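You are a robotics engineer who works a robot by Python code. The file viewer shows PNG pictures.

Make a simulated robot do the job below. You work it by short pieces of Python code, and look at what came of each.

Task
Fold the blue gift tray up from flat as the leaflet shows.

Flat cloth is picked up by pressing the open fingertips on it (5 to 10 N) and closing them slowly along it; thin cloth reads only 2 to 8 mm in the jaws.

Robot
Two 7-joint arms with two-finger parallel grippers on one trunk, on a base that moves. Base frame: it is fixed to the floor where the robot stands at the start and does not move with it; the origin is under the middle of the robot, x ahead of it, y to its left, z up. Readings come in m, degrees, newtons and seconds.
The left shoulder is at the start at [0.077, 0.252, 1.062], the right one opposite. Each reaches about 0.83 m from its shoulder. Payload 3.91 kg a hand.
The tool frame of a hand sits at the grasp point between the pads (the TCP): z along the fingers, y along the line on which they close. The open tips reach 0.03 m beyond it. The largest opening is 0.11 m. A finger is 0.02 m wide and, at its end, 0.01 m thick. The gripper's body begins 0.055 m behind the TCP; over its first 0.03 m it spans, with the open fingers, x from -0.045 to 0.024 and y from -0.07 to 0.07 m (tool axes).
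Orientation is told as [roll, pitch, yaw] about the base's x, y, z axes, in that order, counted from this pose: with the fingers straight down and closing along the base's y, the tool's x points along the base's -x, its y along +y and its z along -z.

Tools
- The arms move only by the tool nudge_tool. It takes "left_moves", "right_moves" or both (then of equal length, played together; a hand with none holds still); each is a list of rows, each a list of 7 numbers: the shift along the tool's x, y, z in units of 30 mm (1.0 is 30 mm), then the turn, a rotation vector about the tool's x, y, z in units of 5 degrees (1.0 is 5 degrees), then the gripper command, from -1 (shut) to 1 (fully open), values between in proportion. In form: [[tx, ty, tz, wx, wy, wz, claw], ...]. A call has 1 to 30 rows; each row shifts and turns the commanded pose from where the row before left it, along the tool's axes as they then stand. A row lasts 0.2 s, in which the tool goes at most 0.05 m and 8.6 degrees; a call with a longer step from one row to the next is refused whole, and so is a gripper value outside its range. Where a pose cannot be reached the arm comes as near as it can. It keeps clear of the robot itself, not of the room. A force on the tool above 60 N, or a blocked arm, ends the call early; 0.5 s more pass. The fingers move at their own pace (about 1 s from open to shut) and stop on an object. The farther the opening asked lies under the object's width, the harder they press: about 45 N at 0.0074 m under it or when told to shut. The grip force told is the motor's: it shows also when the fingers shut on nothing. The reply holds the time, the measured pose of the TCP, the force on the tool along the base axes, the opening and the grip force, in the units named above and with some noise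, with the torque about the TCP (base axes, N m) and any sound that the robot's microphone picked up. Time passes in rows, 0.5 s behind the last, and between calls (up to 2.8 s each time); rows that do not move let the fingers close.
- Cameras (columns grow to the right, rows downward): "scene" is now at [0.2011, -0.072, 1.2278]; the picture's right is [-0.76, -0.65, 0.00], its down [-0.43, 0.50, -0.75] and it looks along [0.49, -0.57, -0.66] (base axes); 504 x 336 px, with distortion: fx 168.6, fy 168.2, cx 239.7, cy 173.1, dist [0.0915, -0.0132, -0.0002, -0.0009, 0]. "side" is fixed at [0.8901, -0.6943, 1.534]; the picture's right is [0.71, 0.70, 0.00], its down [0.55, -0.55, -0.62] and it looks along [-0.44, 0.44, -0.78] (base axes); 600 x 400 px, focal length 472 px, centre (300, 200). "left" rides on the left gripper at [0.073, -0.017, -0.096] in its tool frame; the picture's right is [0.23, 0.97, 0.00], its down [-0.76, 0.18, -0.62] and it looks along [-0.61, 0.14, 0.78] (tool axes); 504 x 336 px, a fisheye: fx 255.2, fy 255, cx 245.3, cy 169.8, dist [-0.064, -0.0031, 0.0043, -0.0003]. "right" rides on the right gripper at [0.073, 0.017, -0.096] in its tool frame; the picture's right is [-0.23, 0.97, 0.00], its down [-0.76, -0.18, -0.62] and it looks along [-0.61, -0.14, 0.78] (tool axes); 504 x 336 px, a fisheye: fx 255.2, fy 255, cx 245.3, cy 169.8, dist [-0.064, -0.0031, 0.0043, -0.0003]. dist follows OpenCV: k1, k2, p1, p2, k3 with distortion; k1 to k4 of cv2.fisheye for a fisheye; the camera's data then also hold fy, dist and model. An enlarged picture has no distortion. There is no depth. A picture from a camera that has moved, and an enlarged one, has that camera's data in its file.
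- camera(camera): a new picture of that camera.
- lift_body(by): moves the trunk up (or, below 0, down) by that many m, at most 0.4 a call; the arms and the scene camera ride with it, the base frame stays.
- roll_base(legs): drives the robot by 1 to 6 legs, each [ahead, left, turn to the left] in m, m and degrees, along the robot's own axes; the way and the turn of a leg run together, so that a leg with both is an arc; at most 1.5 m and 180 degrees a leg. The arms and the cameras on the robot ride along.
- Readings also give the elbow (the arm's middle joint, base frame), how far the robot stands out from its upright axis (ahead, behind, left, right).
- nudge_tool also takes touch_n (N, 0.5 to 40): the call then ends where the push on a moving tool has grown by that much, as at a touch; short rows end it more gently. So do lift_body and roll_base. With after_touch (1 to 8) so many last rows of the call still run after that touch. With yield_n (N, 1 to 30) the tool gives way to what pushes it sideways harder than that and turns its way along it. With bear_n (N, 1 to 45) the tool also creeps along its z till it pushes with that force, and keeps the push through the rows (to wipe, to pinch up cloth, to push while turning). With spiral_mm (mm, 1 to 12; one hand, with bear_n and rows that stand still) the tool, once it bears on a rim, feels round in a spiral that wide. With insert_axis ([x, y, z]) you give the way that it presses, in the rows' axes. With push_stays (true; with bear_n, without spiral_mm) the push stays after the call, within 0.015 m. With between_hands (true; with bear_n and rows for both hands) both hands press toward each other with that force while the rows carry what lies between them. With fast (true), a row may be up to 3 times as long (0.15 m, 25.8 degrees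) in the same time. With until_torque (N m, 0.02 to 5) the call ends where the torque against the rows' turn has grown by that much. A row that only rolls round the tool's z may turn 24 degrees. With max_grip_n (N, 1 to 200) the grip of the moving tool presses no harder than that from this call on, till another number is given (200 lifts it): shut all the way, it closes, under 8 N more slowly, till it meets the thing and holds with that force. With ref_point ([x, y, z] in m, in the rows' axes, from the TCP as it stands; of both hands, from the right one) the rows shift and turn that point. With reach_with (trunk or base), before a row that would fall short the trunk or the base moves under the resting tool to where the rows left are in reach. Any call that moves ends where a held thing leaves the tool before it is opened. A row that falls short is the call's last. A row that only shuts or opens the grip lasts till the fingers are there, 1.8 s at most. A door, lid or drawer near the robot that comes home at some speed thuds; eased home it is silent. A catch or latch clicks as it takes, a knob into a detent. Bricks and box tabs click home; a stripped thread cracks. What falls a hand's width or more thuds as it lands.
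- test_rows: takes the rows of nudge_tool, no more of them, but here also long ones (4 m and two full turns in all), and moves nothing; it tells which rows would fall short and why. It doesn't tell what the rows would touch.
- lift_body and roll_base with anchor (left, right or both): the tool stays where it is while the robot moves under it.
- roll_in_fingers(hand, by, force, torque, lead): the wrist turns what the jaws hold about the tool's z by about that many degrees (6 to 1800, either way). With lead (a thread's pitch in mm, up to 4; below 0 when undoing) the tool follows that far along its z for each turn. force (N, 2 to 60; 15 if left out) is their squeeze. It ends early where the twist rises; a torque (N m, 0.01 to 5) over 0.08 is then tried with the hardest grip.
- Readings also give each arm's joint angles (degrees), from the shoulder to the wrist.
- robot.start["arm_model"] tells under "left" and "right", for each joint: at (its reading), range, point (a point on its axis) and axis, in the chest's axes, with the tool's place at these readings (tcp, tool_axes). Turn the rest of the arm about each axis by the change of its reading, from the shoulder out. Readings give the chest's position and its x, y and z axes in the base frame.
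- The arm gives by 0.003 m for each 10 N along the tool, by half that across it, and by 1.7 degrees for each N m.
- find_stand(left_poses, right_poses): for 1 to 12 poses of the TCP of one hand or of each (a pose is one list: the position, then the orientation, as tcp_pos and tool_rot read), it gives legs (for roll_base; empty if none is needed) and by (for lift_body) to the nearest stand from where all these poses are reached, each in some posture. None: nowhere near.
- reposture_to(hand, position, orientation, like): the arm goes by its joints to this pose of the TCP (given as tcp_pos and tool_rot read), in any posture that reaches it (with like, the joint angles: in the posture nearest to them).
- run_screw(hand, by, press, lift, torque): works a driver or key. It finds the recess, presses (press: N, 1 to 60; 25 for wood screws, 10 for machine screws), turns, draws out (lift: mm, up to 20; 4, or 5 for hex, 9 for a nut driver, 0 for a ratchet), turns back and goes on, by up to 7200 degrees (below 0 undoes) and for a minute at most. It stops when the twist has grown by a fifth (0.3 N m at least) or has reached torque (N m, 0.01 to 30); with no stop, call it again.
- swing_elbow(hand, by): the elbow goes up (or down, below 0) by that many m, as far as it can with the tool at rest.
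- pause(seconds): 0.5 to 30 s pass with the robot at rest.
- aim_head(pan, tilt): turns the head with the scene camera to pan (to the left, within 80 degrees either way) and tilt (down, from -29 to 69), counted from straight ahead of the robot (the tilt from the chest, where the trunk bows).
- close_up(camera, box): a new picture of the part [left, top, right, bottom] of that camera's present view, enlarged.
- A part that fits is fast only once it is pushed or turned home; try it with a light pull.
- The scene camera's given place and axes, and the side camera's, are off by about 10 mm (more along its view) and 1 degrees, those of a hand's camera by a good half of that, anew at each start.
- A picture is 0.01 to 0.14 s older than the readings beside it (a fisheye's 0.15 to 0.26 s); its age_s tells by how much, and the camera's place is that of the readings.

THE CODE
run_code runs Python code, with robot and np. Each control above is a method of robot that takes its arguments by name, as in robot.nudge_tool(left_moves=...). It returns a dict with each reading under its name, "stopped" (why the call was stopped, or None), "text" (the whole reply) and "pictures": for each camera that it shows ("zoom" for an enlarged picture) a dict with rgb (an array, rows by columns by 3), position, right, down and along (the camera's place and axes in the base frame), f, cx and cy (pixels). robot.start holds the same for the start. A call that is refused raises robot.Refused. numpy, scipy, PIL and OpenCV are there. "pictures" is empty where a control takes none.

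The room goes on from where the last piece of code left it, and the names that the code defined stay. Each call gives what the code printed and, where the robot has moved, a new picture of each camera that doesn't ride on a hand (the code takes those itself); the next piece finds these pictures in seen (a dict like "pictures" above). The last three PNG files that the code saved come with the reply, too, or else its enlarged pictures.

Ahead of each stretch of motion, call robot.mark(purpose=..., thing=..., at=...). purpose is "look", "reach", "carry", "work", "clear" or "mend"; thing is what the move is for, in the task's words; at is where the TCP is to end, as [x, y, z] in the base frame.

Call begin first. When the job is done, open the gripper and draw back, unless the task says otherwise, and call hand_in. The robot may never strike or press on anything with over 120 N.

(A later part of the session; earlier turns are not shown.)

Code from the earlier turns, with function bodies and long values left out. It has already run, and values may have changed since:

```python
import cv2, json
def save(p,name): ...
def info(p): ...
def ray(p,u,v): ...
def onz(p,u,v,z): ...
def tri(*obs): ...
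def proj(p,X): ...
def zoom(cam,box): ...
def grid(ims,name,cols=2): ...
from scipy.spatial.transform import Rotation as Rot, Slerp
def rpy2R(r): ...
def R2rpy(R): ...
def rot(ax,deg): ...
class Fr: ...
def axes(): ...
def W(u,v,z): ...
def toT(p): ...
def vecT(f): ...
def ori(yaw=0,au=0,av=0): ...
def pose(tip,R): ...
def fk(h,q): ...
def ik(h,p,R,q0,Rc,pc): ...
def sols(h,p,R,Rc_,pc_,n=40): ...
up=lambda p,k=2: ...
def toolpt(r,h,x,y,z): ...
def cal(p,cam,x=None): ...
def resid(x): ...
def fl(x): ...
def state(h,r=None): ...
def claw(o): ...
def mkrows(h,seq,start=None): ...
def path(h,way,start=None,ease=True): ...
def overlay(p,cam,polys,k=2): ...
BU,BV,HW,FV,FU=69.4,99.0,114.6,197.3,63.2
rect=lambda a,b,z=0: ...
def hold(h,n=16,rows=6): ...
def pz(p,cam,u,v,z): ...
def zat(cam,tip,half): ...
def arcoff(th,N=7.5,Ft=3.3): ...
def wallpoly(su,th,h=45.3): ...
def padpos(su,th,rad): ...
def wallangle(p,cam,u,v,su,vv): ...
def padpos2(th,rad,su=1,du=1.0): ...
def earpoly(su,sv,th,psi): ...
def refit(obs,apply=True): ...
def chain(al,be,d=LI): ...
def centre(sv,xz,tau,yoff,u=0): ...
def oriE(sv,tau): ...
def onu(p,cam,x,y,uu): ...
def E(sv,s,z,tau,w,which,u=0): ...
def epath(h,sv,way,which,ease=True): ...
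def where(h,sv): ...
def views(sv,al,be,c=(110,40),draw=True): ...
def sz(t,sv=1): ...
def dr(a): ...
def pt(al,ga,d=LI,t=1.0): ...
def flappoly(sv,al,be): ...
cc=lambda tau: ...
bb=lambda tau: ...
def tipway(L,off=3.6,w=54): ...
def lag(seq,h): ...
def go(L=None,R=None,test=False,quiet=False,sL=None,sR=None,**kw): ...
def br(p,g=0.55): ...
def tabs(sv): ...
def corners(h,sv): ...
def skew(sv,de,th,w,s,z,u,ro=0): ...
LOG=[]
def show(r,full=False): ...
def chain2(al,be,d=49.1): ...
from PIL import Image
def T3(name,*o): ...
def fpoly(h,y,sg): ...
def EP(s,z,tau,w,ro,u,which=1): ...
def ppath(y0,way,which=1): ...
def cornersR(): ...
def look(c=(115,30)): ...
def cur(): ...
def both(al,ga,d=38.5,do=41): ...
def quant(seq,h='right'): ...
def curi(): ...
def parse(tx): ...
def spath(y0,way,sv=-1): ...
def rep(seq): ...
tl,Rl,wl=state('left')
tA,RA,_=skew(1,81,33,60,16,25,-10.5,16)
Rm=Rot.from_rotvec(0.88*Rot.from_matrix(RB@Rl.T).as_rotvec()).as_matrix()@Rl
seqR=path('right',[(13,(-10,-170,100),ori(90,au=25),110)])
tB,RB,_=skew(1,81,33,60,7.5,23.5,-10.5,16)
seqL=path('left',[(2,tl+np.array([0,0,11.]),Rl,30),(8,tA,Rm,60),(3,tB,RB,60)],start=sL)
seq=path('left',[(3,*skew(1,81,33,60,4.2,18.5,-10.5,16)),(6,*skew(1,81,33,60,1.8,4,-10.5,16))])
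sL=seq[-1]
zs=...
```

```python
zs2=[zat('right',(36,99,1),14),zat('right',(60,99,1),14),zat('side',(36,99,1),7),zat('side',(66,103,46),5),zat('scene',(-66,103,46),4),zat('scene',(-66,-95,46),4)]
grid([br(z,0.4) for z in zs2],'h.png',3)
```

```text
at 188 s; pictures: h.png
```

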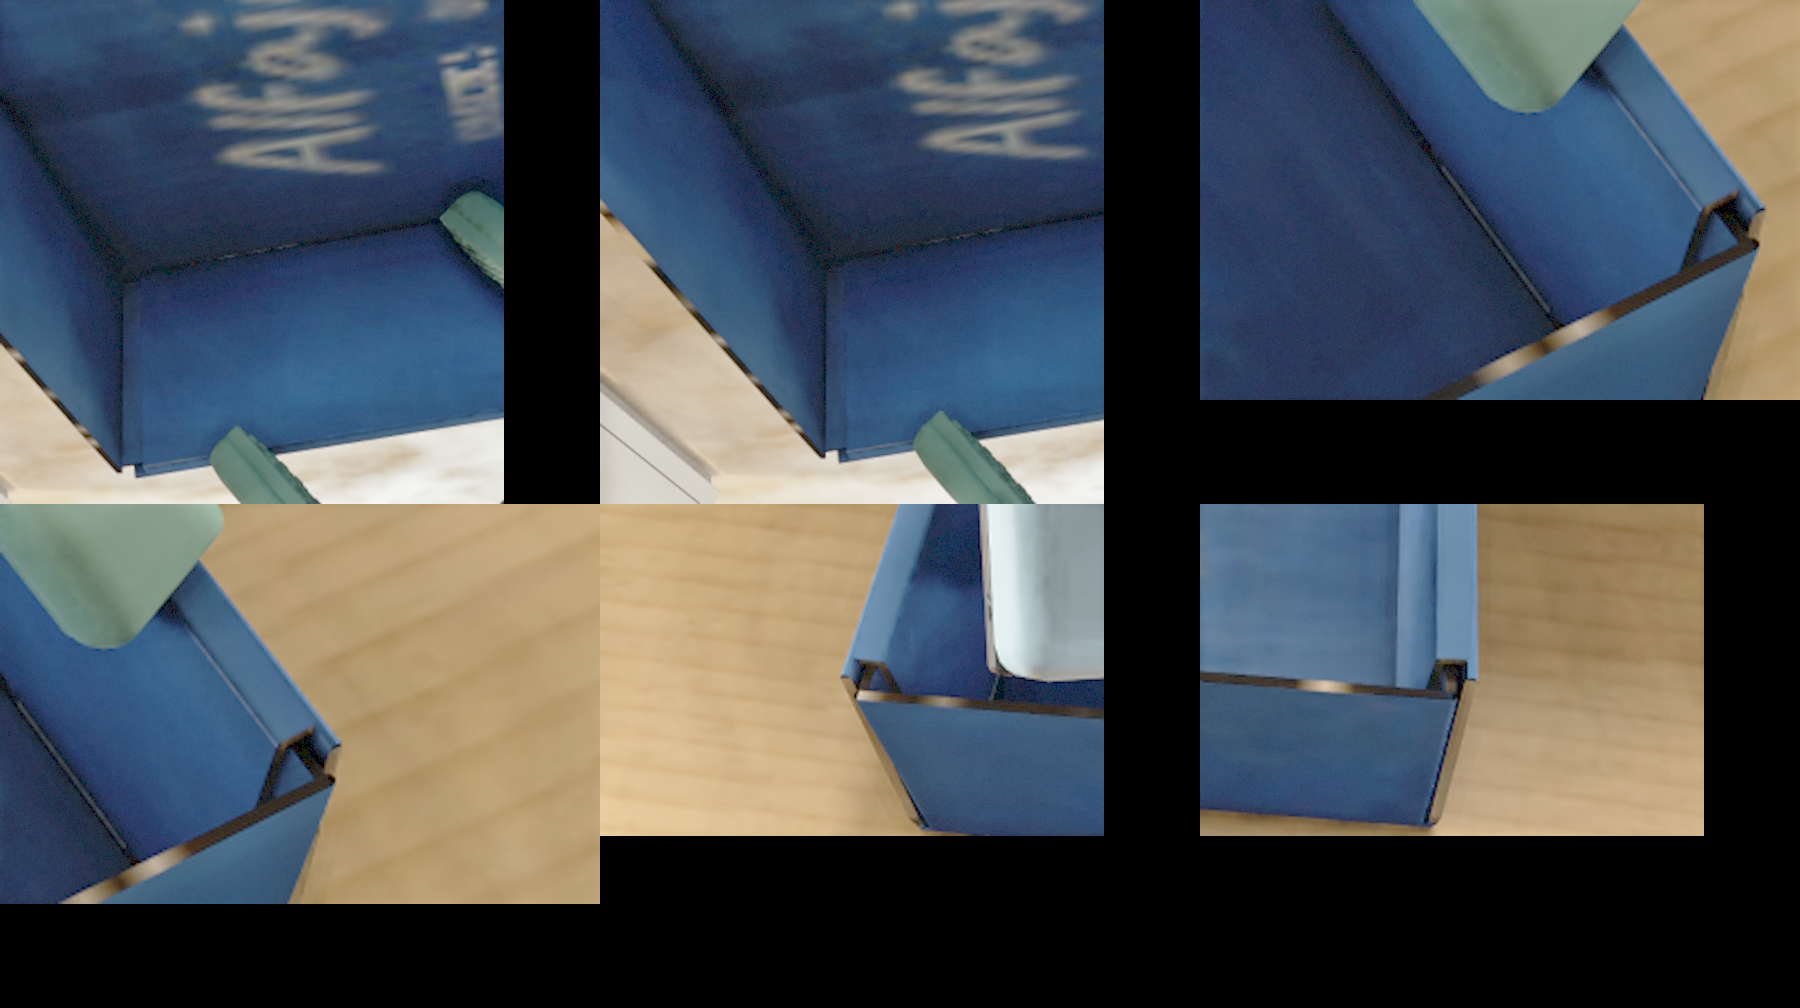

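```python
t,R,w=sL; eu,ev=axes(); c=np.array([0,99,40.])
seq=[]
for k in np.linspace(0,1,5)[1:]:
    Q=rot([1,0,0],2*k); seq.append((c+Q@(t-c)+np.array([0,0,-7*k]),rot(eu,2*k)@R,w))
robot.mark(purpose='work',thing='tabs of the left end wall, pressed home in their slots',at=pose(*seq[-1][:2])[:3])
last=go(L=seq,sL=sL,touch_n=12); sL=seq[-1]
corners('left',1)
zs2=[zat('right',(36,99,1),14),zat('right',(-36,99,1),14),zat('side',(36,99,1),7),zat('side',(66,103,46),5),zat('scene',(-66,103,46),4),zat('scene',(-66,-95,46),4)]
grid([br(z,0.4) for z in zs2],'h.png',3)
```

```text
t=189.8 stop=stopped in row 4 (left hand): the force on the tool changed by as much as was asked; the commanded pose now lies on the row's line, as far along as the tool got
 l tip [19.1 91.7 30.3] rpy [38.6, 14.6, -86.1] F [-0.1 -0.2  3.1] M [ 0.07 -0.16 -0.02] open 0.0596 g 1.6 q [125, 19, -105, 112, 54, -100, 13]
 r tip [  -8.  -168.7  101.3] rpy [-0.3, -25.1, 74.5] F [-0.  -1.  -0.5] M [-0.01  0.01  0.03] open 0.11 g 0.1 q [131, 52, -95, 114, 106, -67, -25]
  | left joints allow a turn about the tool's z of: [200.0, -170.0]
  | stopped in row 4 (left hand): the force on the tool changed by as much as was asked; the commanded pose now lies on the row's line, as far along as the tool got
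  ** stopped in row 4 (left hand) the force on the tool changed by as much as was asked; the commanded pose now lies on the row's line, as far along as the tool got
inner [[-7.6, 1.8, 14.8], [-1.3, 19.5, 9.9]]
outer [[39.4, -4.9, 50.8], [45.7, 12.7, 45.9]]
at 190 s; pictures: scene, side, h.png
```

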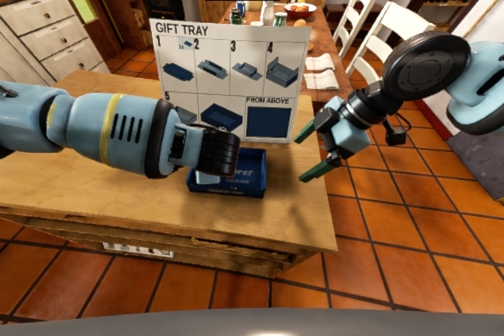

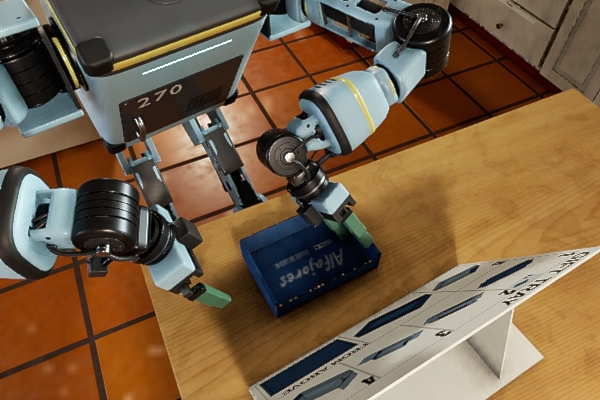

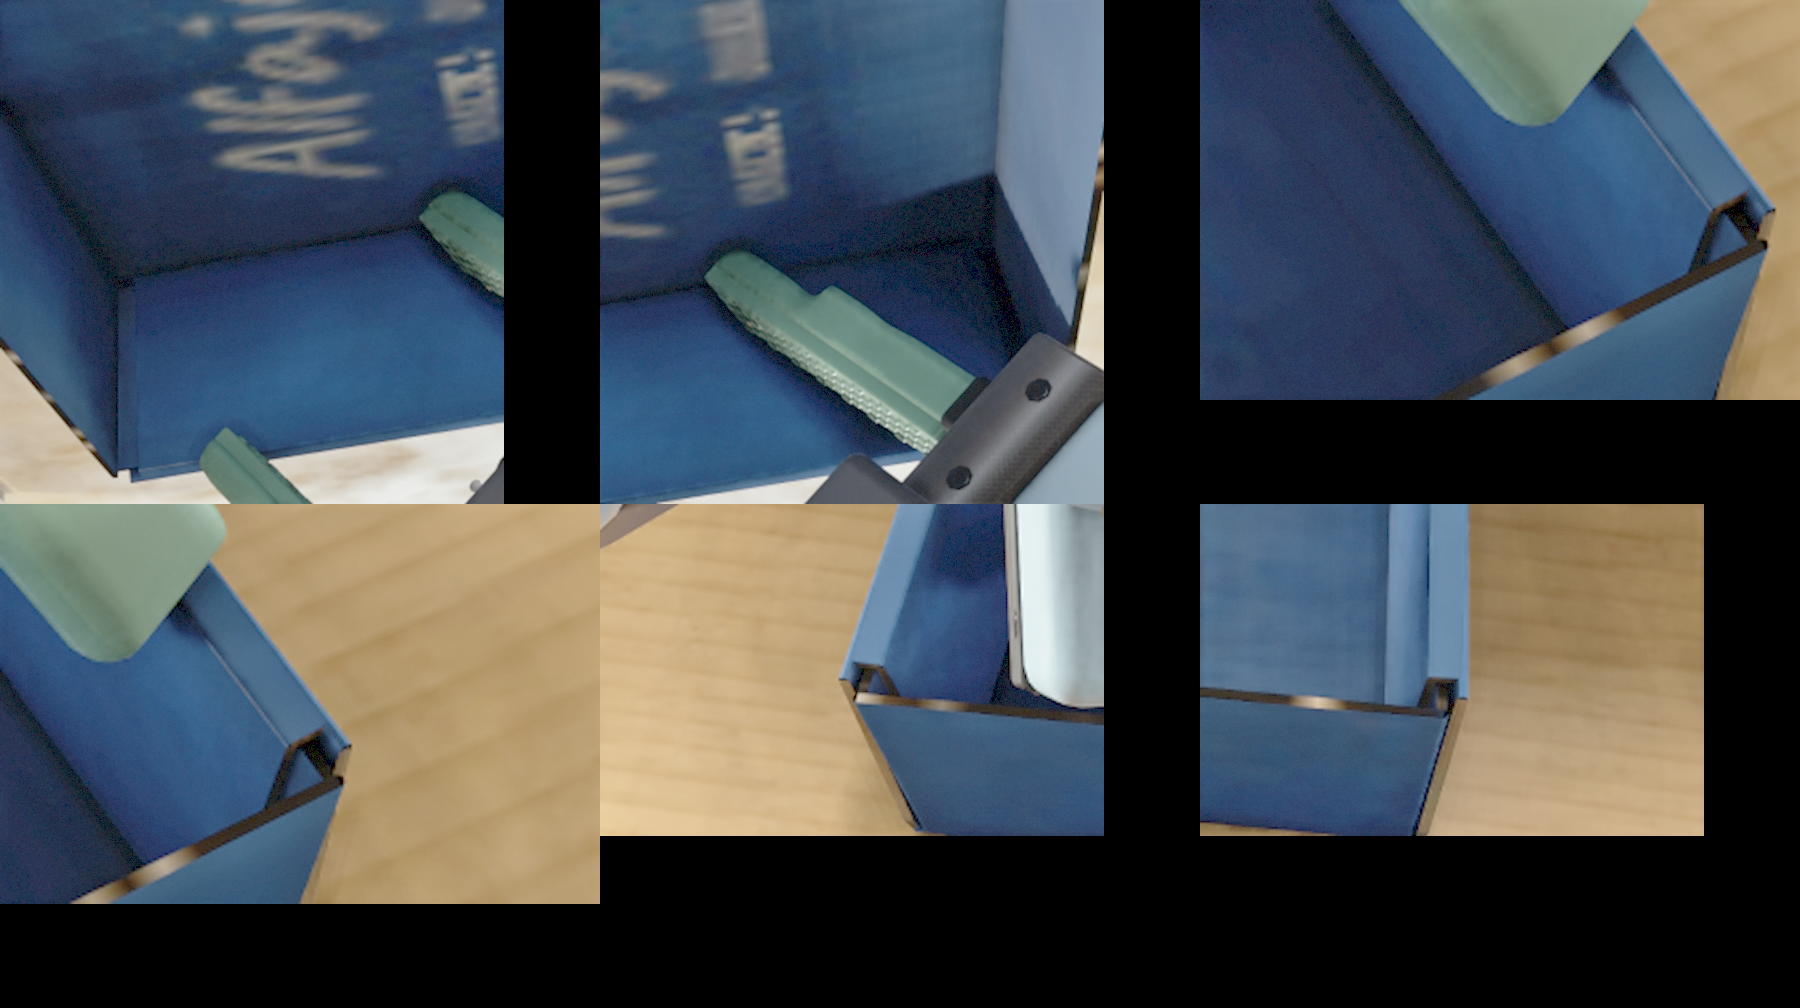

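```python
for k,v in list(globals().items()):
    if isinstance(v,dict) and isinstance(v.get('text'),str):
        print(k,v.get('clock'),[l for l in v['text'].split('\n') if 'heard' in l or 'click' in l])
print([ (parse(t).get('clock'),parse(t).get('heard')) for t in LOG if 'heard' in t])
print(robot.camera(camera='side')['text'])
t,R,w=state('left')
seq=path('left',[(2,t+np.array([0,-5,10]),R,w),(3,t+np.array([-4,-8,62]),R,80),(7,(-10,175,125),ori(-80,au=-15),110)])
go(L=seq,test=True)
rows=np.array(mkrows('left',seq)); print(np.round(np.linalg.norm(rows[:,3:6],axis=1)*5,1),np.round(np.linalg.norm(rows[:,:3],axis=1)*30,1))
for t,R,w in seq:
    X,Y,Z=[vecT(R[:,i]) for i in range(3)]
    c=lambda y,x,z=0: (lambda q:fl(np.round((q[0],BV-q[1],q[2]),0)))(t+y*Y+x*X-z*Z)
    print(round(w),'in',c(-w/2,9.7),c(-w/2-10,9.7),c(-w/2-10,-9.7),'out',c(w/2,9.7),c(w/2,-9.7))
```

```text
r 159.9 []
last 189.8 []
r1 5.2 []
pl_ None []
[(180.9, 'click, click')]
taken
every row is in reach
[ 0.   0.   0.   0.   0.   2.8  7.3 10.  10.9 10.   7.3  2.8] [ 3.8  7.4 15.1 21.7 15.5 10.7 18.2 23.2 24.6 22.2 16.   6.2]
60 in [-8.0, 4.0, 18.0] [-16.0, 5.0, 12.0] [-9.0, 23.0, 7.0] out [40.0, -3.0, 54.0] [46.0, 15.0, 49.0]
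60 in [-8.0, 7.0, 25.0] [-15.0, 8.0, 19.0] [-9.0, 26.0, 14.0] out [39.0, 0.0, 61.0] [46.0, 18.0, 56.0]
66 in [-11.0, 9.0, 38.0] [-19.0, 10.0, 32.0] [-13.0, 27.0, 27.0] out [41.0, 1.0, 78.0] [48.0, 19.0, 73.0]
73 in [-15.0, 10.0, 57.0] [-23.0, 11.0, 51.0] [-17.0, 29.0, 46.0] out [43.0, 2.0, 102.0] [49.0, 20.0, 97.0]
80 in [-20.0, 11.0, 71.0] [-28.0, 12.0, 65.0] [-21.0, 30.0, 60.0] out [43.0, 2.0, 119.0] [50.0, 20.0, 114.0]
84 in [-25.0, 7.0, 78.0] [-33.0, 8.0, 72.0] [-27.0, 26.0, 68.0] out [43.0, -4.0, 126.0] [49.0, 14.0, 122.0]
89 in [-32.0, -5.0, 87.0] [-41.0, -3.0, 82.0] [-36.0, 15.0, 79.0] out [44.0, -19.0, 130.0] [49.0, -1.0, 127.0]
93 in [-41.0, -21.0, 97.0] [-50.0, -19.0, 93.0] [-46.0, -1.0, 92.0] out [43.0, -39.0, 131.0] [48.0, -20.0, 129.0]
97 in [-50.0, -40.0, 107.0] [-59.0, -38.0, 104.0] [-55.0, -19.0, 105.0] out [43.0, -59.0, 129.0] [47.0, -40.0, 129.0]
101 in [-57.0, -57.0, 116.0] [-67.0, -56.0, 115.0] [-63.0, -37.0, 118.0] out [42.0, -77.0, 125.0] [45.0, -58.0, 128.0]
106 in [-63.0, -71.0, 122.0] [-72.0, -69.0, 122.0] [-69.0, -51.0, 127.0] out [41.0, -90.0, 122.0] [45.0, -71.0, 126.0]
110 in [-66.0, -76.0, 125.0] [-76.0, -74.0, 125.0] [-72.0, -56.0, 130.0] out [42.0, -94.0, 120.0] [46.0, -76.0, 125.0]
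at 190 s; pictures: scene, side
```

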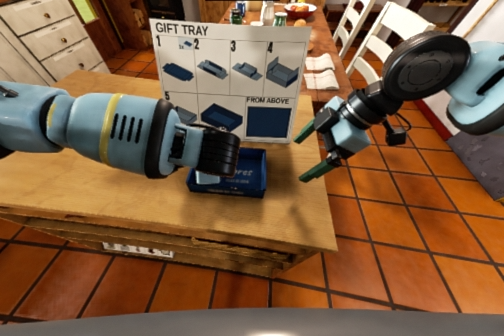

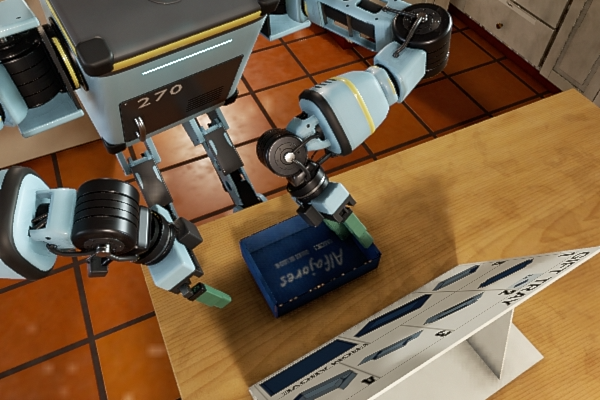

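```python
t,R,w=state('left'); Rf=ori(-90,au=-25)
Rm=Rot.from_rotvec(0.12*Rot.from_matrix(Rf@R.T).as_rotvec()).as_matrix()@R
seq=path('left',[(2,t+np.array([0,-5,11]),R,w),(3,t+np.array([-4,-7,62]),Rm,78),(10,(-10,178,105),Rf,110)])
rows=np.array(mkrows('left',seq)); print(np.round(np.linalg.norm(rows[:,3:6],axis=1)*5,1))
low=[min((t+y*vecT(R[:,1])+x*vecT(R[:,0]))[2] for y in (-w/2-10,w/2+10) for x in (-9.7,9.7)) for t,R,w in seq]; print(np.round(low))
assert np.linalg.norm(rows[:,3:6],axis=1).max()*5<8.6
robot.mark(purpose='clear',thing='gift tray',at=pose(*seq[-1][:2])[:3])
last=go(L=seq)
zs=[zat('right',(0,99,20),45),zat('left',(0,-95,20),45),zat('scene',(0,3,20),36),zat('side',(0,3,20),62),zat('right',(0,-95,25),100),zat('left',(0,103,25),100)]
grid([br(z,0.55) for z in zs],'h.png',3)
```

```text
[0.  0.  1.2 2.7 3.2 3.9 5.4 6.4 7.  7.1 6.8 6.1 4.9 3.3 1.2]
[  7.  15.  30.  51.  64.  68.  73.  79.  83.  88.  92.  95.  98. 100.
 101.]
t=193.2 stop=None
 l tip [ -9.9 179.5 101.8] rpy [-0.6, -25.4, -105.5] F [0.3 0.2 0.6] M [ 0.   -0.01  0.02] open 0.1094 g 0.1 q [117, 52, -78, 100, 108, -82, -48]
 r tip [  -8.3 -169.1   99.2] rpy [-0.3, -25.1, 74.5] F [ 0.7  0.3 -0.1] M [ 0.01 -0.03 -0.02] open 0.11 g 0.1 q [130, 52, -95, 114, 106, -66, -25]
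  | left joints allow a turn about the tool's z of: [120.0, -240.0]
at 193 s; pictures: scene, side, h.png
```

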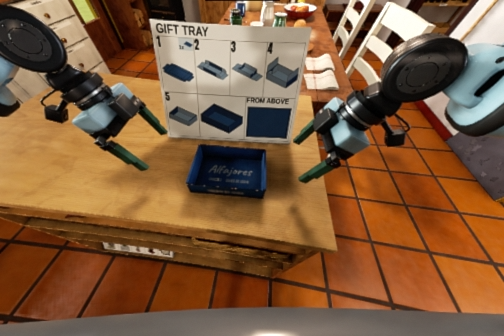

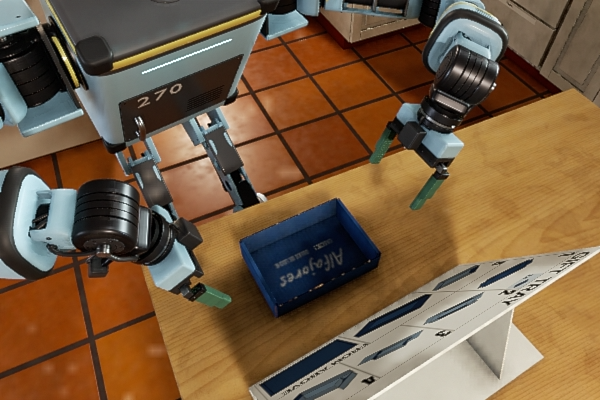

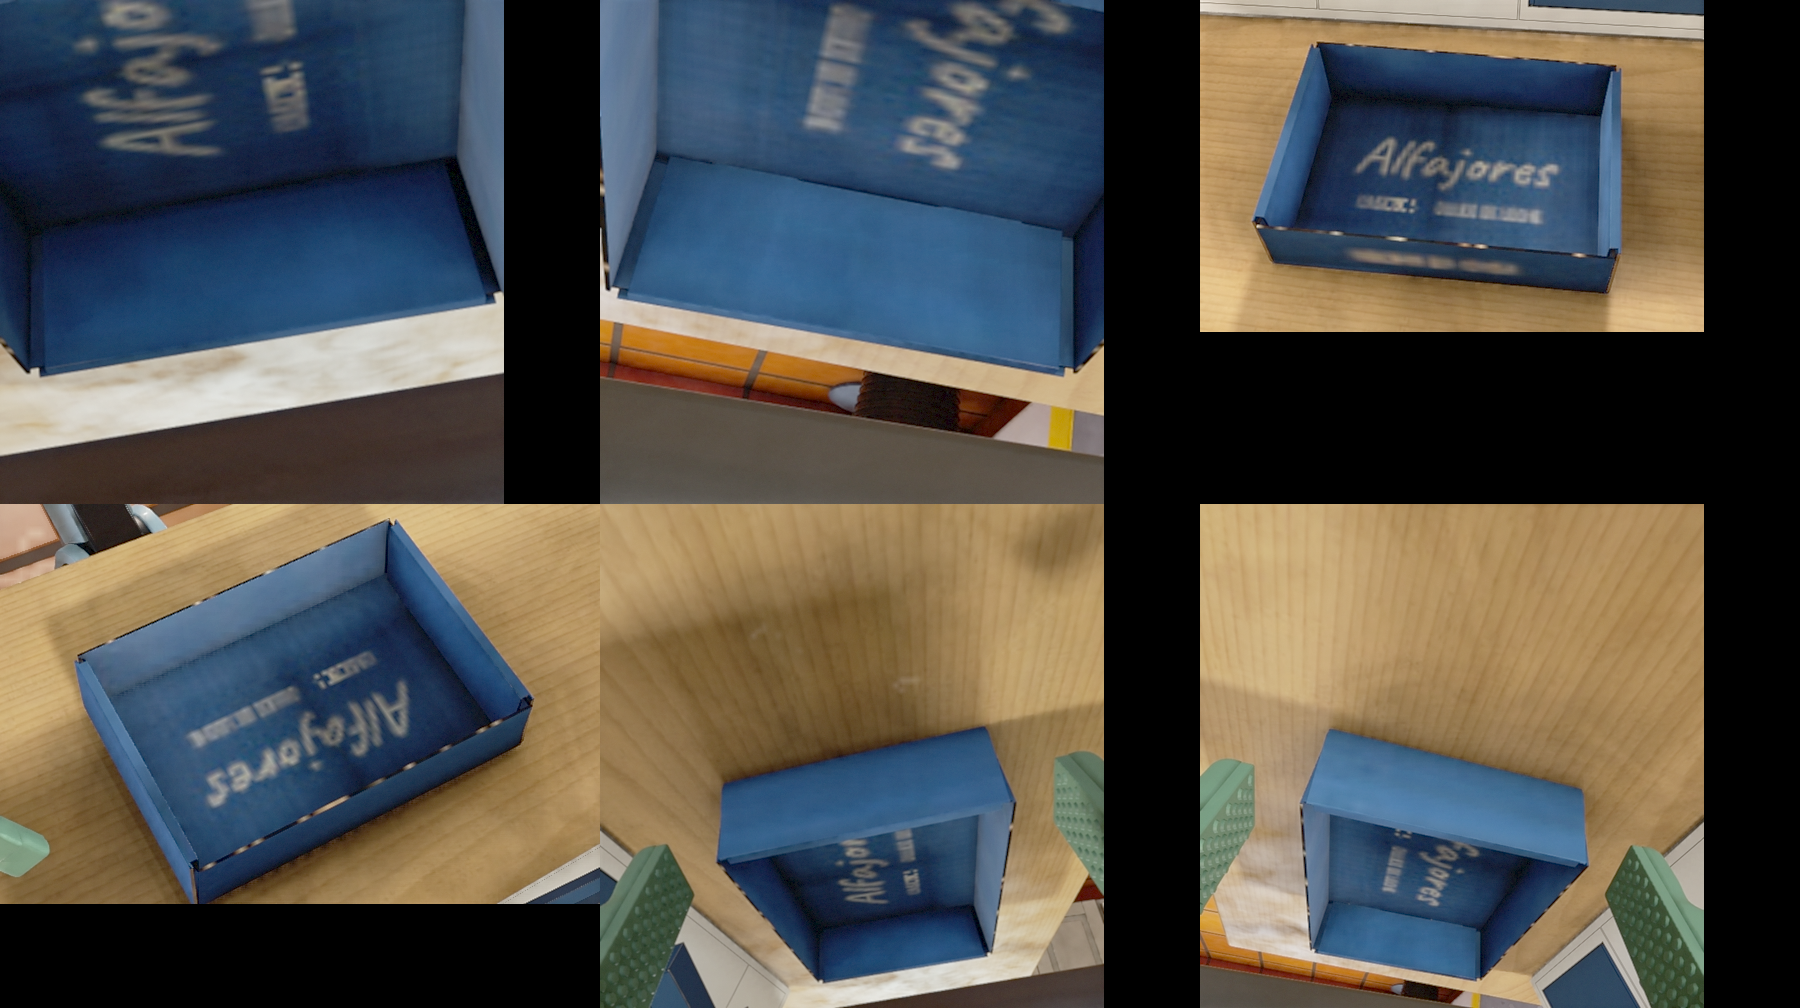

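```python
def avg(cam,tip,half,n=8):
    ps=[zat(cam,tip,half) for _ in range(n)]; im=np.mean([p['rgb'].astype(float) for p in ps],0); q=dict(ps[0]); q['rgb']=im; return q
a1=avg('right',(0,99,12),42); a2=avg('left',(0,-92,12),42)
def enh(q,box):
    im=q['rgb'][box[1]:box[3],box[0]:box[2]]; g=np.log(im.sum(2)+8); lo,hi=np.percentile(g,[1,97]); g=np.clip((g-lo)/(hi-lo),0,1)*255
    return cv2.resize(np.dstack([g]*3).astype(np.uint8),None,fx=3,fy=3,interpolation=cv2.INTER_CUBIC)
grid([enh(a1,(0,160,504,310)),enh(a2,(0,160,504,310))],'h.png',1)
z=zoom('scene',[160,90,300,200]); Image.fromarray(z['rgb']).resize((z['rgb'].shape[1]*2,z['rgb'].shape[0]*2),Image.LANCZOS).save('s.png')
p0=robot.start['pictures']['side']['rgb']; p1=robot.camera(camera='side')['pictures']['side']['rgb']
grid([p0,p1],'t.png',2)
```

```text
at 193 s; pictures: h.png, s.png, t.png
```

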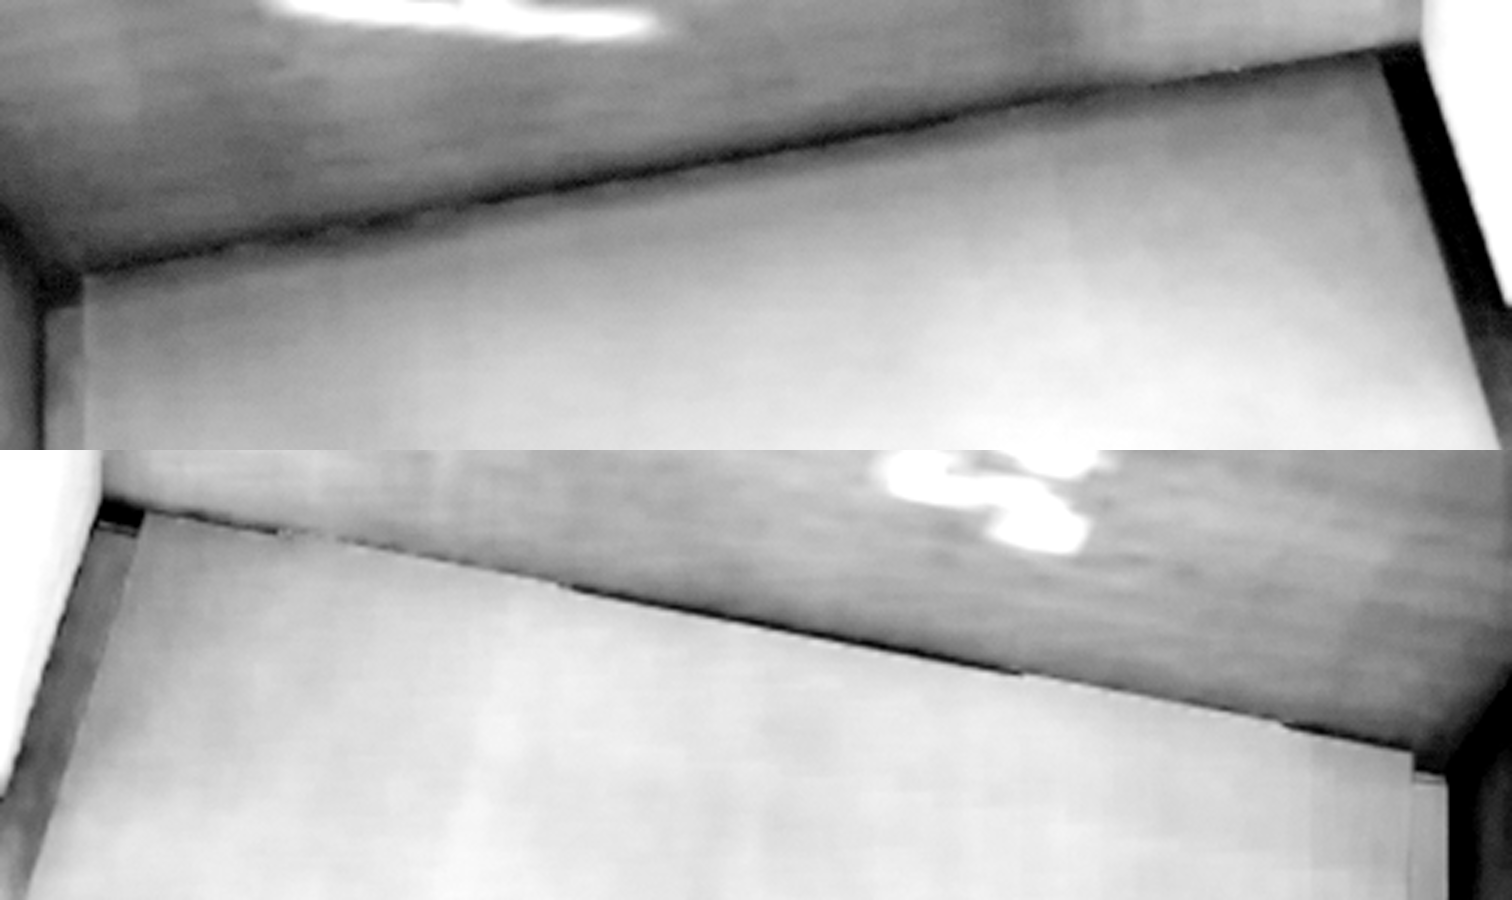

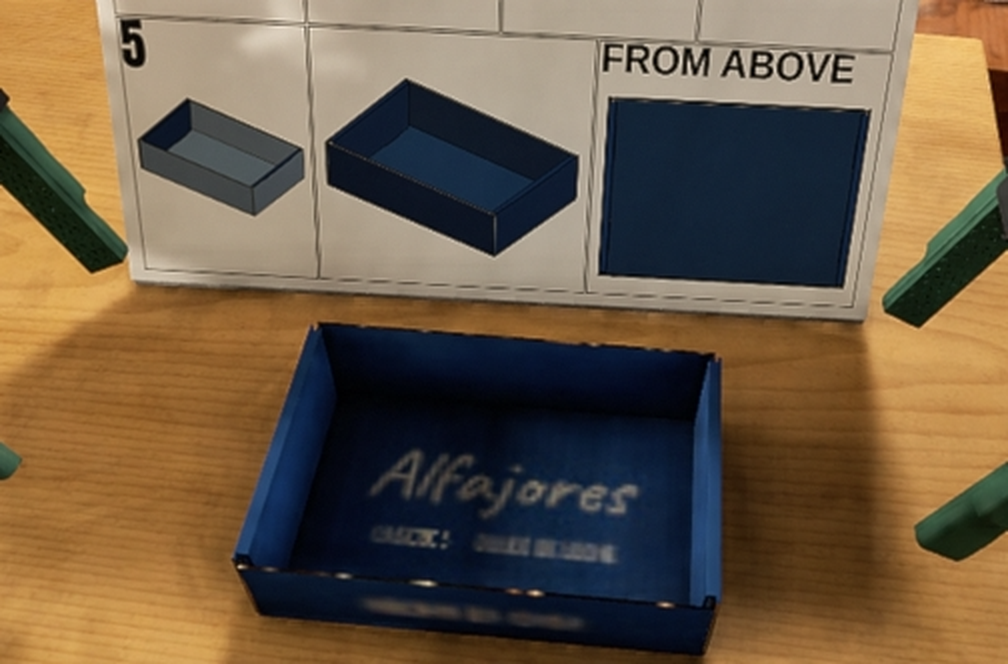

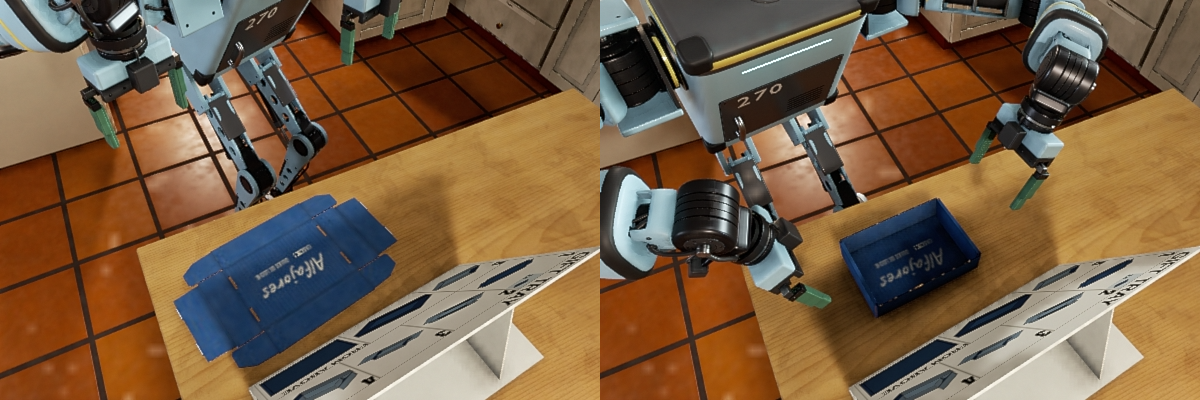

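Request:
hand_in()

```text
Handed in.
```

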